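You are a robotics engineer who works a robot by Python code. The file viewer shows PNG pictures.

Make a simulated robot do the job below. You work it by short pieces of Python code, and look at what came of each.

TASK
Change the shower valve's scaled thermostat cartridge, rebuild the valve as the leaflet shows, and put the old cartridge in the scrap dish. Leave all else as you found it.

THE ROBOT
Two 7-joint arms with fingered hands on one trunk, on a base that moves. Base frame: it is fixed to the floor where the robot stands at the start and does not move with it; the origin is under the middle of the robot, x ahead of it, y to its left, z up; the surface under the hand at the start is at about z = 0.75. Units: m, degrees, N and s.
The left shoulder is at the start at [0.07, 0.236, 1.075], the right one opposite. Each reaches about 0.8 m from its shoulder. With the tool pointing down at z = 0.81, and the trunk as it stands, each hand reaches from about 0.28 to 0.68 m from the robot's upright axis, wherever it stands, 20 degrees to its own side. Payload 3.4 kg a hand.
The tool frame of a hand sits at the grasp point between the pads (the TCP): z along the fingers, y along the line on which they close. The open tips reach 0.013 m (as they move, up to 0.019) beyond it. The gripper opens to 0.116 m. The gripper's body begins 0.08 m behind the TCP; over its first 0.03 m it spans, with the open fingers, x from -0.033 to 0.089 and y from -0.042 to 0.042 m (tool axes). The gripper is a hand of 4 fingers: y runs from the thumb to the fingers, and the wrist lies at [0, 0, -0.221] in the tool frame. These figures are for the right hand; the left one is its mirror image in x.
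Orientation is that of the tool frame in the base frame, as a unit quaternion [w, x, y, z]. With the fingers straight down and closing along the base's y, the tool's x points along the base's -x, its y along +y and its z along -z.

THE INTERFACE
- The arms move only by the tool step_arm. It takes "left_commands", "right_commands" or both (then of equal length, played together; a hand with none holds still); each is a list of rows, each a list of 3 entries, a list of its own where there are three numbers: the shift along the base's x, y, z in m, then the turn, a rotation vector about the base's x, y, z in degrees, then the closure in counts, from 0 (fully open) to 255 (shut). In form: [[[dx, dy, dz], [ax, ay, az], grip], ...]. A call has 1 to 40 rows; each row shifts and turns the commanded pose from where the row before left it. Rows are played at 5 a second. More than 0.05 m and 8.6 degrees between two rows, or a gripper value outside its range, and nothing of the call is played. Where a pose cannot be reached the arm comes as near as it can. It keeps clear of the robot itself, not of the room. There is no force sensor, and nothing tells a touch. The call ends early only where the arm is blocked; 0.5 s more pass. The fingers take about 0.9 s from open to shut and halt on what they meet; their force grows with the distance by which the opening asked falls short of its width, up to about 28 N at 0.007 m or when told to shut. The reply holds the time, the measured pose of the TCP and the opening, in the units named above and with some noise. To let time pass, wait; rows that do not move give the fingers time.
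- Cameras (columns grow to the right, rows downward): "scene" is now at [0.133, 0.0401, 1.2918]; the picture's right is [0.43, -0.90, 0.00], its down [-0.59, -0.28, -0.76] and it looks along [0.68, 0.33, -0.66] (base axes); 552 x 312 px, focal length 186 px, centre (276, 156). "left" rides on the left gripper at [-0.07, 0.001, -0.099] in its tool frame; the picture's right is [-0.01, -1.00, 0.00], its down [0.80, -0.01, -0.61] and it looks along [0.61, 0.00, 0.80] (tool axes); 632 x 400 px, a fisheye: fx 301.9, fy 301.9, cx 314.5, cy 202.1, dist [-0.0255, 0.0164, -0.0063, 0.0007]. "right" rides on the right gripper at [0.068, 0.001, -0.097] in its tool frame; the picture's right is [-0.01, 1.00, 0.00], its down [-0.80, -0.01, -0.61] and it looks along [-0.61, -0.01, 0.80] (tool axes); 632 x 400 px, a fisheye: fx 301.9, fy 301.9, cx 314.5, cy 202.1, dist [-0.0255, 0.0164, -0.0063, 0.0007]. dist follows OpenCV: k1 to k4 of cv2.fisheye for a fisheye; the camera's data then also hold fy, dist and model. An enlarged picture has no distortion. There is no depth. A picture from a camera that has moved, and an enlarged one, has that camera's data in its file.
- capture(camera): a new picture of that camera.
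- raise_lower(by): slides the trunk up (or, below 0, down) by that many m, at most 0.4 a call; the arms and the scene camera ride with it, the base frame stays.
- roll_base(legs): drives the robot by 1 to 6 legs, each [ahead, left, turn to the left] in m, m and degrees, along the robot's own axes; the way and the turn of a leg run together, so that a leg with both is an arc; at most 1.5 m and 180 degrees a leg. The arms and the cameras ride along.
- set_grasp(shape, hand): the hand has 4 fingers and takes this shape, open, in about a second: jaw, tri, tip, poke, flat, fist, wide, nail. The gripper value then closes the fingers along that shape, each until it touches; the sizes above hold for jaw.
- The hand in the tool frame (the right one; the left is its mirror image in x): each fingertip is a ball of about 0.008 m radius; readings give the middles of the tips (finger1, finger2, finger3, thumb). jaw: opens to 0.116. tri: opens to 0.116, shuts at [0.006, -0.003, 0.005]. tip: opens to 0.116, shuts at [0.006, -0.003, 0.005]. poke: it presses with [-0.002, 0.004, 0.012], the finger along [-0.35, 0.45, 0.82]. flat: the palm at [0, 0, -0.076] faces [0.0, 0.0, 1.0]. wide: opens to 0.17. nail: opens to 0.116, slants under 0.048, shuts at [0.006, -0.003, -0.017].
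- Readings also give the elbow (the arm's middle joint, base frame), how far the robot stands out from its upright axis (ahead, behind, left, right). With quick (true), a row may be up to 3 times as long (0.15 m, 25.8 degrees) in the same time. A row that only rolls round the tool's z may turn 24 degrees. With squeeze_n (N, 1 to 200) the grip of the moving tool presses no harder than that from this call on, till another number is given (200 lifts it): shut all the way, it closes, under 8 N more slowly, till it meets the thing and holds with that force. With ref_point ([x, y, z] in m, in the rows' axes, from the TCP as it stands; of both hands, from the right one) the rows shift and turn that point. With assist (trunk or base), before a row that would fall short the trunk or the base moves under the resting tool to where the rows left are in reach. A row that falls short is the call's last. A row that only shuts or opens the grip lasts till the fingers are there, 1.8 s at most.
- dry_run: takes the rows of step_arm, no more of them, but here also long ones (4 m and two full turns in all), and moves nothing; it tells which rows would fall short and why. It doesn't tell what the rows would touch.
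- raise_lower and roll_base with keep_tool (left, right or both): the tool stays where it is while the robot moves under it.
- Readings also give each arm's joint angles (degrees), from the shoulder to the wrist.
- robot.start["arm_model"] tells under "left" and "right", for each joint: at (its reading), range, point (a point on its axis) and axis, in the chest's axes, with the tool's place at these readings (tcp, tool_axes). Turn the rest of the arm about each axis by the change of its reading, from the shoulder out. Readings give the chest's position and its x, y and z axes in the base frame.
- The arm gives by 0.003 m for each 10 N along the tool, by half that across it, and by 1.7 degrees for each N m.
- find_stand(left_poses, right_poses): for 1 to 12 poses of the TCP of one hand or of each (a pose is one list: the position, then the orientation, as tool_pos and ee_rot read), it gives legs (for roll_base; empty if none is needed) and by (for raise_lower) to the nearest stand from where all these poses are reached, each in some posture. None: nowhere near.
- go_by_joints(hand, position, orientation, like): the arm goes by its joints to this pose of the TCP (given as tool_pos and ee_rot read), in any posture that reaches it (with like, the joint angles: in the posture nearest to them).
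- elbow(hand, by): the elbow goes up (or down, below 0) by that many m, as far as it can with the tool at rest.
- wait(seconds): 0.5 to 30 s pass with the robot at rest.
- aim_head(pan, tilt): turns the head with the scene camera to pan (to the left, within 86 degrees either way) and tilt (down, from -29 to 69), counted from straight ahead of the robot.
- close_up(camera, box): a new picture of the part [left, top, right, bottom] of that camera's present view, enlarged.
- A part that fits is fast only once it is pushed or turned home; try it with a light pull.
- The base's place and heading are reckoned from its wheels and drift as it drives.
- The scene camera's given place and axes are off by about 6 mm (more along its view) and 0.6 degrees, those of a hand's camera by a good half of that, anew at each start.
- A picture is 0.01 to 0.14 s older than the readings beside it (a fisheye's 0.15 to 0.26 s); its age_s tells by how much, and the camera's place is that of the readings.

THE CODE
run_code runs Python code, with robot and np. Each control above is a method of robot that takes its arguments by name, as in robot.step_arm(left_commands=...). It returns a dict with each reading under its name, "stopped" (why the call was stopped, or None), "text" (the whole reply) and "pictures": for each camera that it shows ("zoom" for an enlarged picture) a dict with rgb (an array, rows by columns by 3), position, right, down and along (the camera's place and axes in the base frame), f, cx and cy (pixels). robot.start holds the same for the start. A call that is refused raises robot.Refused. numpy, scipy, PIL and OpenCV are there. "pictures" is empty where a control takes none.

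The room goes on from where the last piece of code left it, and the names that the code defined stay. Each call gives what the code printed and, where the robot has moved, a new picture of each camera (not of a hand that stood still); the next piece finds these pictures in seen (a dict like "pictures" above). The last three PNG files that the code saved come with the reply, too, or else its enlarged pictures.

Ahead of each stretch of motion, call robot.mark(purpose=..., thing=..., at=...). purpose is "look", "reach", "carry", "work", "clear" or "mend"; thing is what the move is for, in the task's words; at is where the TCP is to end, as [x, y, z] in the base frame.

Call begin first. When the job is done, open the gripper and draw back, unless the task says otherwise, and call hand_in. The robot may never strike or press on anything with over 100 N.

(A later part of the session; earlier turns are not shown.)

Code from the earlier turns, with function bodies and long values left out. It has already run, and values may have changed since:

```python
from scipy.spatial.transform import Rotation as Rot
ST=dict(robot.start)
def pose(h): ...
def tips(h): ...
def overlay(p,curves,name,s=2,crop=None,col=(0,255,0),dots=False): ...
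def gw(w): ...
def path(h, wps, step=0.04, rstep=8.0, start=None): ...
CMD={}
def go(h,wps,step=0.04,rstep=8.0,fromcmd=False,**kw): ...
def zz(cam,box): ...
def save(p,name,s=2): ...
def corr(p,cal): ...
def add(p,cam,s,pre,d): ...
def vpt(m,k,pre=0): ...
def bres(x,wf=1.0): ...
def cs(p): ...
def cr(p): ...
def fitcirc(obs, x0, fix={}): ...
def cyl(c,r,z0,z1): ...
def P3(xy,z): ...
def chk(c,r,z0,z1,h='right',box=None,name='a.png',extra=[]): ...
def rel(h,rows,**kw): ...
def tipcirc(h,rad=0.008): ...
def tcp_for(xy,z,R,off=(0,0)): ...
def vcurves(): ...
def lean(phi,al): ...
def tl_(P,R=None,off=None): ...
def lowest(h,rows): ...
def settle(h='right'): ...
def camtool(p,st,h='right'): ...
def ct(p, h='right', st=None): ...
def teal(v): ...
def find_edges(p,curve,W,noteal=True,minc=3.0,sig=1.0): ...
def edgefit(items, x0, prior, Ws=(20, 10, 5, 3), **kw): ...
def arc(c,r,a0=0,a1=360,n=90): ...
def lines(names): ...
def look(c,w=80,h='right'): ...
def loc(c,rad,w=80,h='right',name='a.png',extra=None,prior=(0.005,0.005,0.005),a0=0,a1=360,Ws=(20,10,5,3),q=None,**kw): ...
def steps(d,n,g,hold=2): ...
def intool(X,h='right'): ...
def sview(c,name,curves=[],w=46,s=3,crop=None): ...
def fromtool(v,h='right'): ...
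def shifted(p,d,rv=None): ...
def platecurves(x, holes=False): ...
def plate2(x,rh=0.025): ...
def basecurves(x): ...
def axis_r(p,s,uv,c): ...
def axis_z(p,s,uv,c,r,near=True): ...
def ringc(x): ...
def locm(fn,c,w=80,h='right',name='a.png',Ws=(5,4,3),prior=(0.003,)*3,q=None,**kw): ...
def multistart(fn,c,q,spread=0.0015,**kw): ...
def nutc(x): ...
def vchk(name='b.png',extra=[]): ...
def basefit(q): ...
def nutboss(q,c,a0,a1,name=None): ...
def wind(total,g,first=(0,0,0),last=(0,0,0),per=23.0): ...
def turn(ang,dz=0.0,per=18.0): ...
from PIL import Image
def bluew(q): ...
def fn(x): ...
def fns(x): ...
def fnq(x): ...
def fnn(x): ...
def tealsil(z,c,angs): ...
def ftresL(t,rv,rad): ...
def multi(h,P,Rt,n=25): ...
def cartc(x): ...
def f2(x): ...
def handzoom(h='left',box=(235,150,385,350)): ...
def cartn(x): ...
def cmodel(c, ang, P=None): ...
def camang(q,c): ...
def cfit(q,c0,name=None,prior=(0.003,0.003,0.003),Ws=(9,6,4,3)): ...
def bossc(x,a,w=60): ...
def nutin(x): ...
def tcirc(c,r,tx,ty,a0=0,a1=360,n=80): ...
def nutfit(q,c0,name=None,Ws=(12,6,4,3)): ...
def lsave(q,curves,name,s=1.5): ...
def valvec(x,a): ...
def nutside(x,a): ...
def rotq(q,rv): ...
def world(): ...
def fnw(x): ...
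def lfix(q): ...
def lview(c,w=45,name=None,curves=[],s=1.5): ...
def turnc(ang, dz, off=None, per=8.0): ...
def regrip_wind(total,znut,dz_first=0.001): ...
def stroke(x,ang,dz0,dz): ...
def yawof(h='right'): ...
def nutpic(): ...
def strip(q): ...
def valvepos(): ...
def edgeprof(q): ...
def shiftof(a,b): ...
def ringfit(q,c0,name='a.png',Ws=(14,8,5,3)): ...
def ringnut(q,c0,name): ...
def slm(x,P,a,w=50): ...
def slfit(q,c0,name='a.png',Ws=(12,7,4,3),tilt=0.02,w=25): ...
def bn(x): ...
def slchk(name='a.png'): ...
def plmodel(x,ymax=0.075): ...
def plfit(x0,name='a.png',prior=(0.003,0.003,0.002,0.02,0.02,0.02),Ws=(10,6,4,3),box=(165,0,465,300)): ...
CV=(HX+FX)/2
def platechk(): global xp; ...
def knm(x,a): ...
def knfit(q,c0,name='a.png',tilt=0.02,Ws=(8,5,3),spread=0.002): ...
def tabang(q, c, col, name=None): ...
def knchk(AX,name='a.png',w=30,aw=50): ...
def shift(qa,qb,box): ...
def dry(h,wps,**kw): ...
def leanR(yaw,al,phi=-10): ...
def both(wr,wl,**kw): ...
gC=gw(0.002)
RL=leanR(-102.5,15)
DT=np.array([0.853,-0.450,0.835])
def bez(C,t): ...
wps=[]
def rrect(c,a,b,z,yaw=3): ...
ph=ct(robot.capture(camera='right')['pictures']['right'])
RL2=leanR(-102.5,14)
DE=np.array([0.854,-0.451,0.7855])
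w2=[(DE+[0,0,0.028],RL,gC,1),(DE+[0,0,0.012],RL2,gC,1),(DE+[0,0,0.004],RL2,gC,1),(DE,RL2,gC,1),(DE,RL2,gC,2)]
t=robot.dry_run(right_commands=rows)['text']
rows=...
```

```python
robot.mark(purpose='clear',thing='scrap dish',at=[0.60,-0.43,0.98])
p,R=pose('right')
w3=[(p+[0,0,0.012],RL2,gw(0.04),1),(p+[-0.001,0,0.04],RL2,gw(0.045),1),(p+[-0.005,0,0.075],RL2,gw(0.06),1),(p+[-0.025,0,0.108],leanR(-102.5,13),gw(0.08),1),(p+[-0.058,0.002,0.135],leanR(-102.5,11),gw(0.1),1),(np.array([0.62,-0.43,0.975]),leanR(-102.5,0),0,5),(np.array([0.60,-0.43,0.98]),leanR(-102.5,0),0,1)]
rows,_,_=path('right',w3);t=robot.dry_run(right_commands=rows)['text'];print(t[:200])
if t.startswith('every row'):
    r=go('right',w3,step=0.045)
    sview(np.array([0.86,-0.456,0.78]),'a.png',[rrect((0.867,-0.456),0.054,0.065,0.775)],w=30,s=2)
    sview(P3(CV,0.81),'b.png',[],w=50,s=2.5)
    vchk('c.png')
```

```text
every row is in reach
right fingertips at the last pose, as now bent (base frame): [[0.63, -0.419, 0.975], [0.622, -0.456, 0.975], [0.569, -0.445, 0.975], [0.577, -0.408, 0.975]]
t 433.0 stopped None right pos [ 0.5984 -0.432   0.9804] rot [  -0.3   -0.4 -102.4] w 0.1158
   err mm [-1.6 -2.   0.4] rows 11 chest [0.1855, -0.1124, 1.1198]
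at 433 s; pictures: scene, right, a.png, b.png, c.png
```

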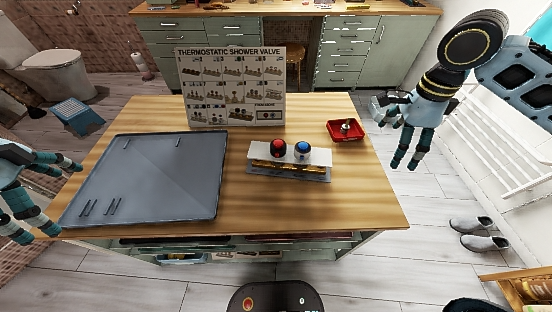

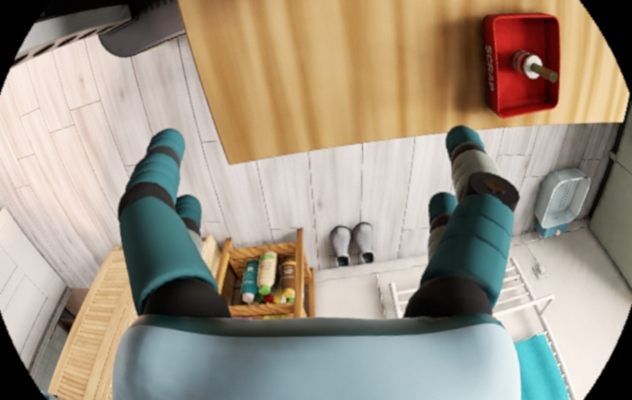

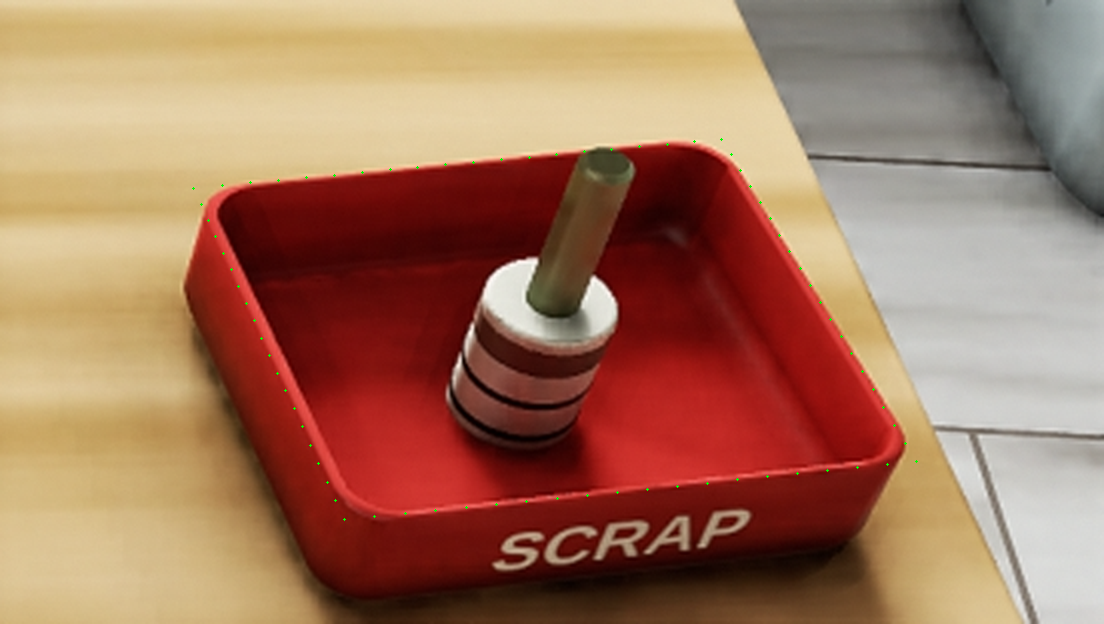

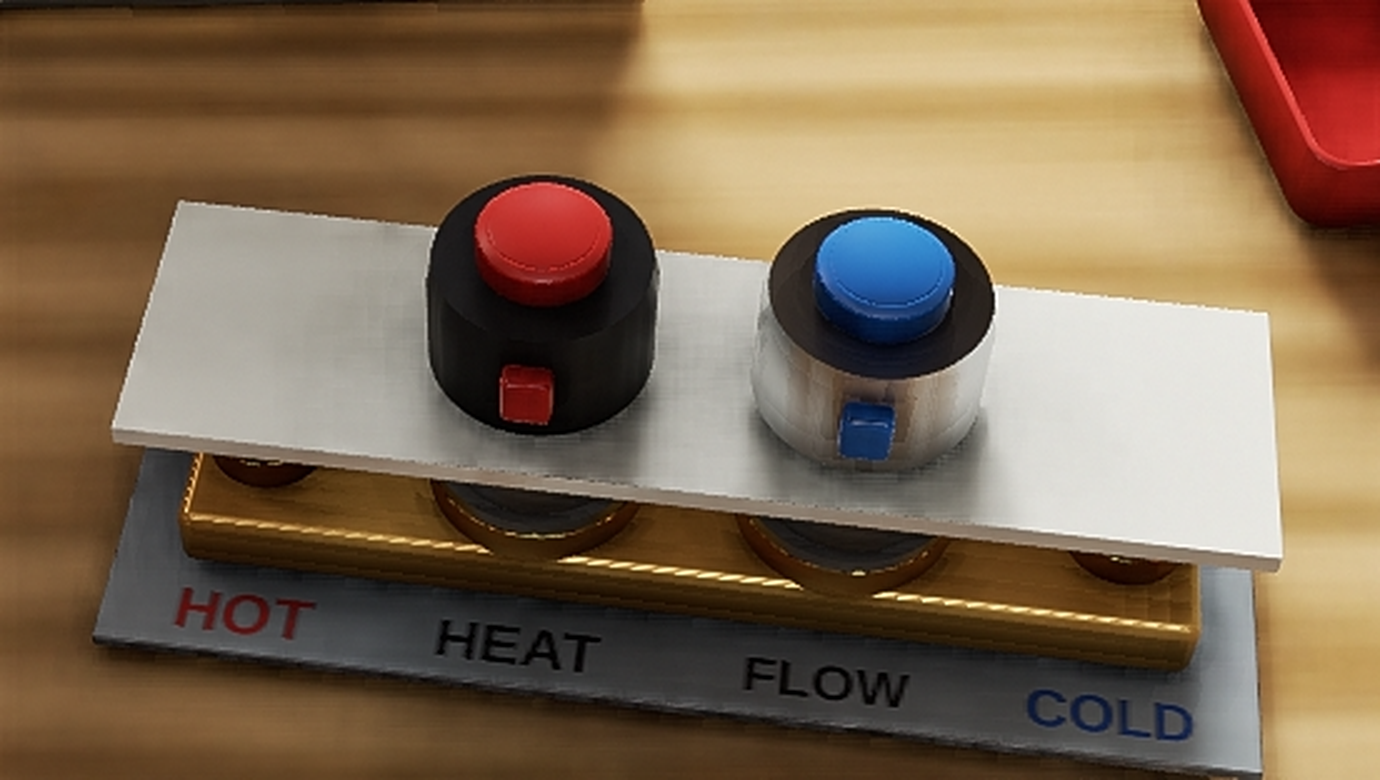

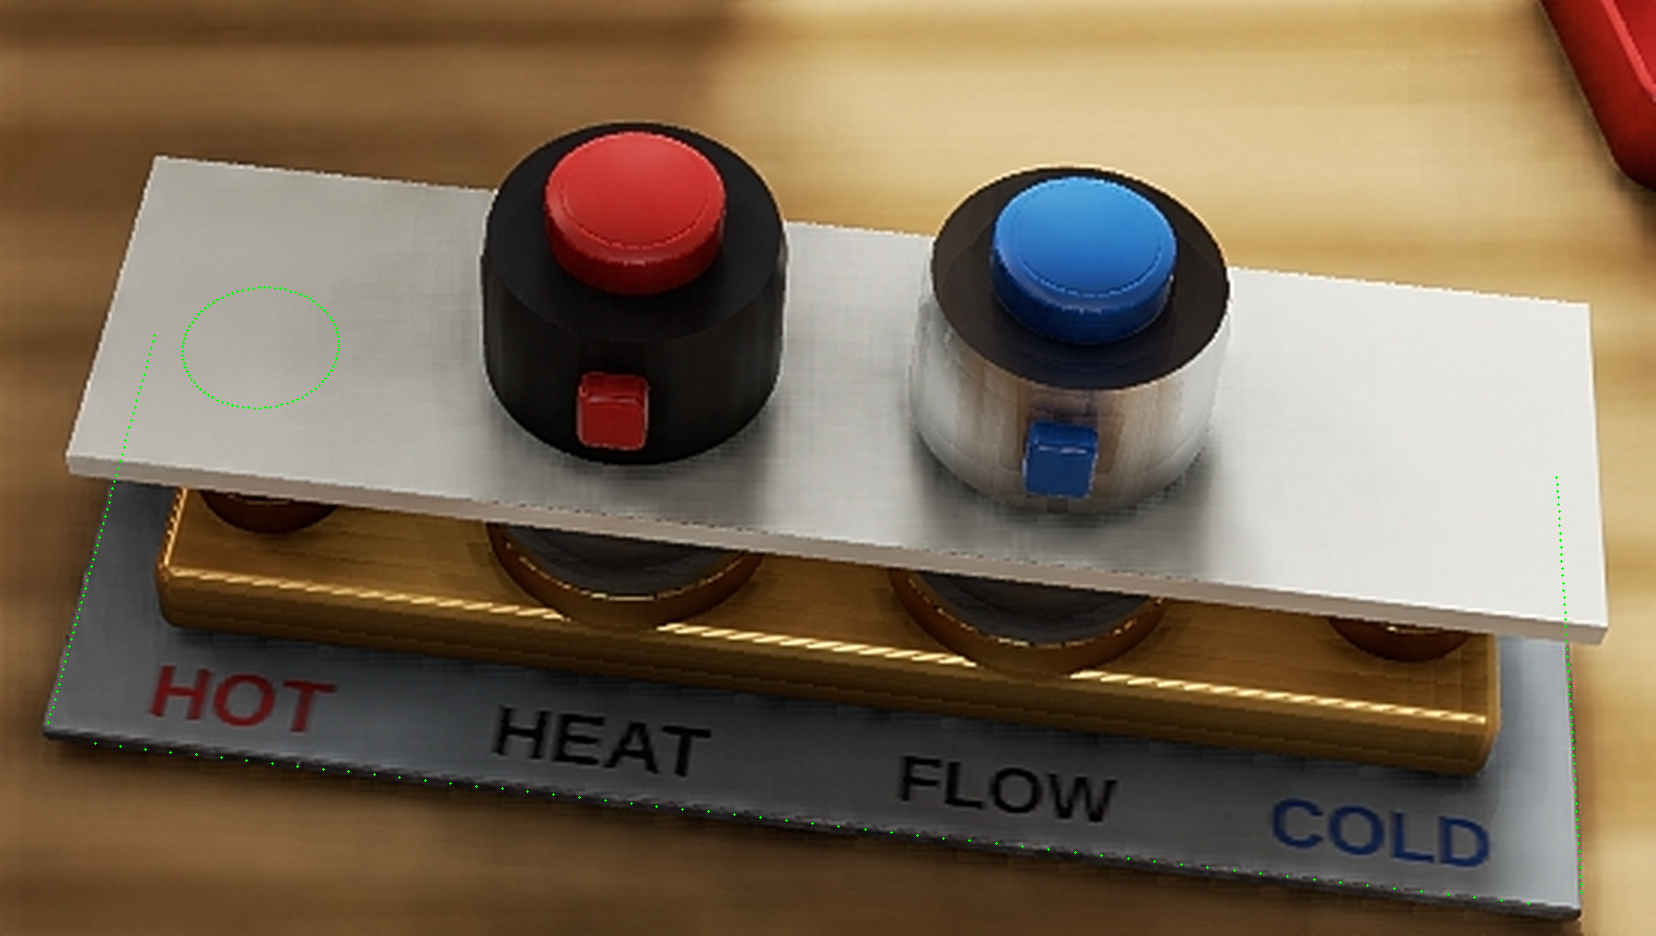

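```python
def sv(box,name,s):
    z=zz('scene',box);im=Image.fromarray(z['rgb']);im.resize((int(im.width*s),int(im.height*s)),Image.LANCZOS).save(name)
sv([168,42,296,130],'a.png',3)
sv([222,96,290,130],'b.png',2.5)
sv([40,110,260,240],'c.png',2)
```

```text
at 433 s; pictures: a.png, b.png, c.png
```

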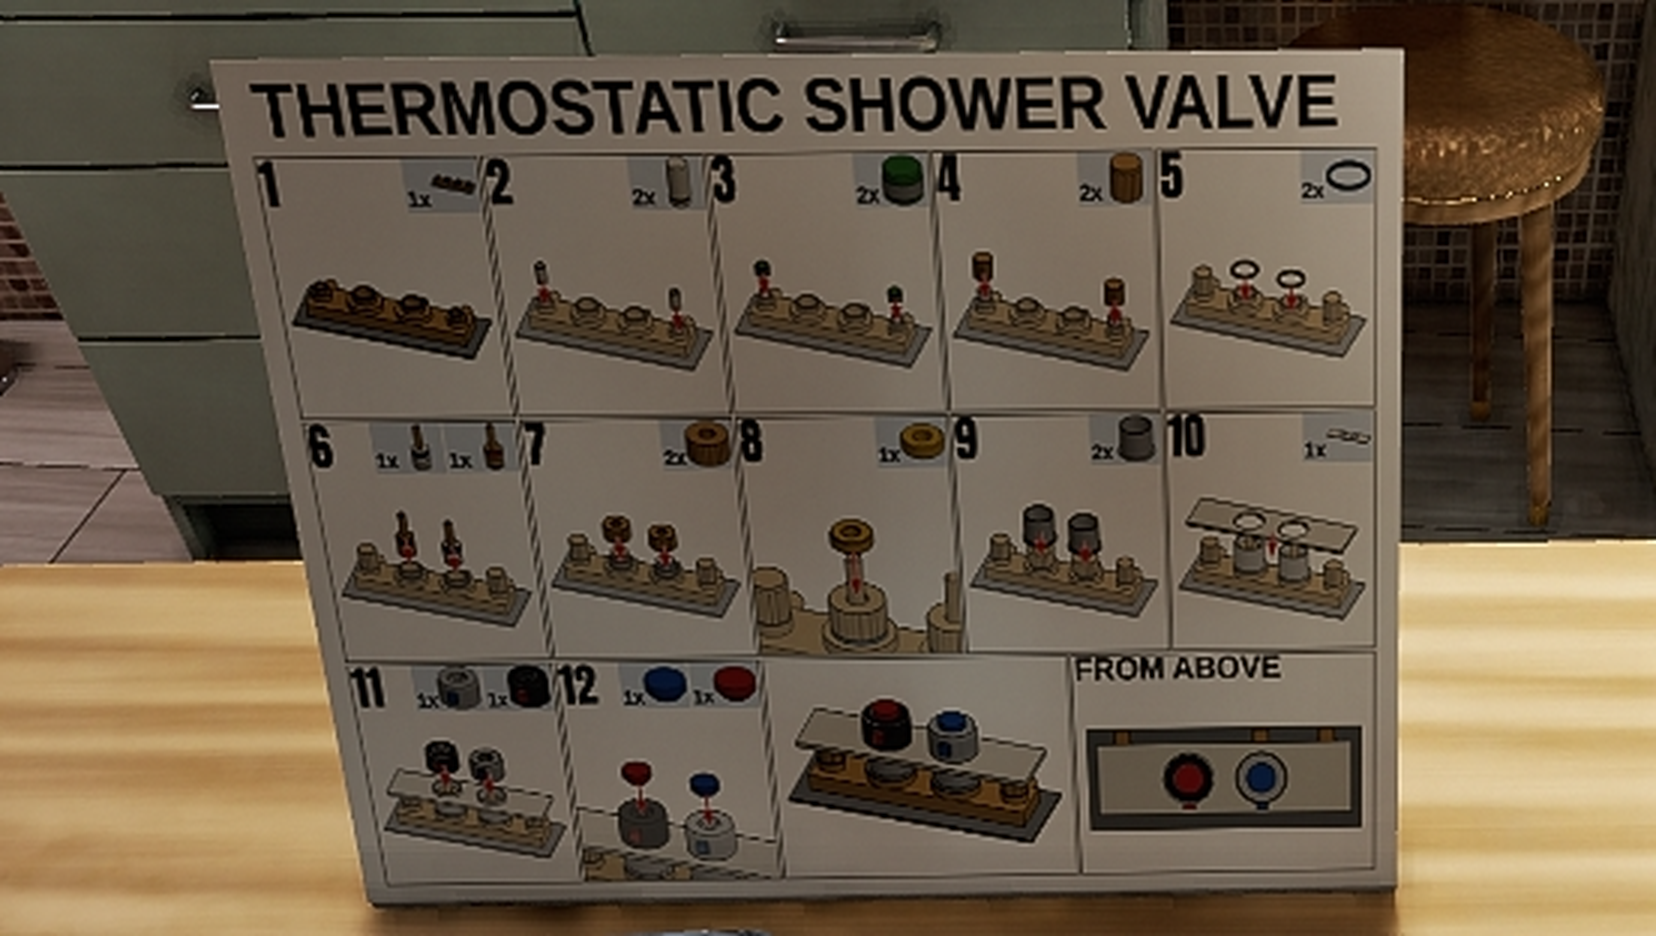

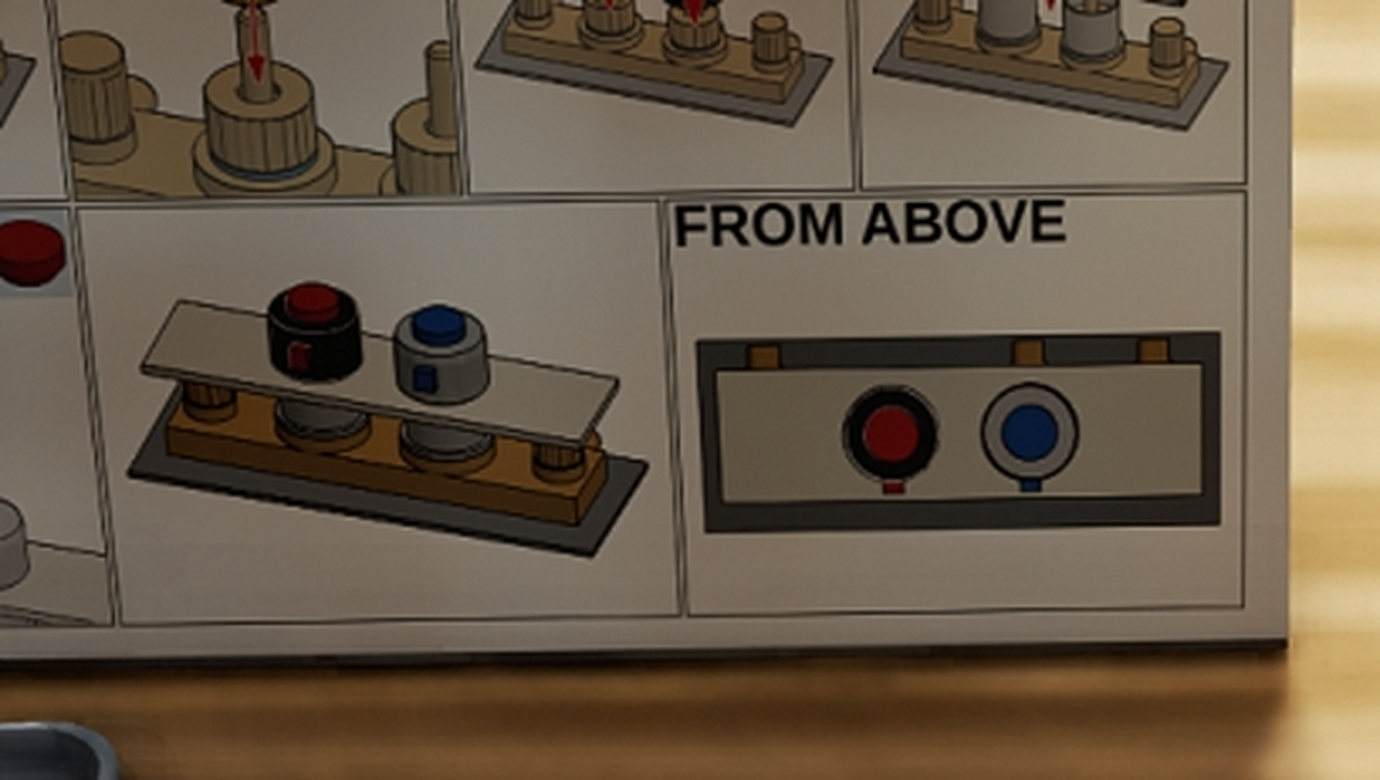

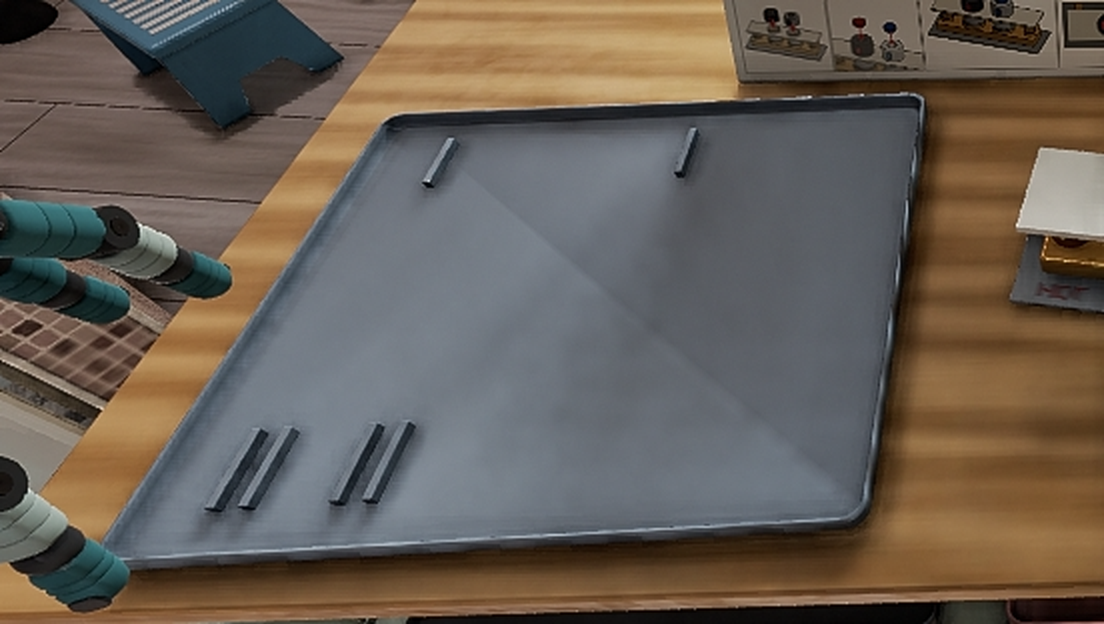

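Request:
hand_in()

```text
Handed in.
```

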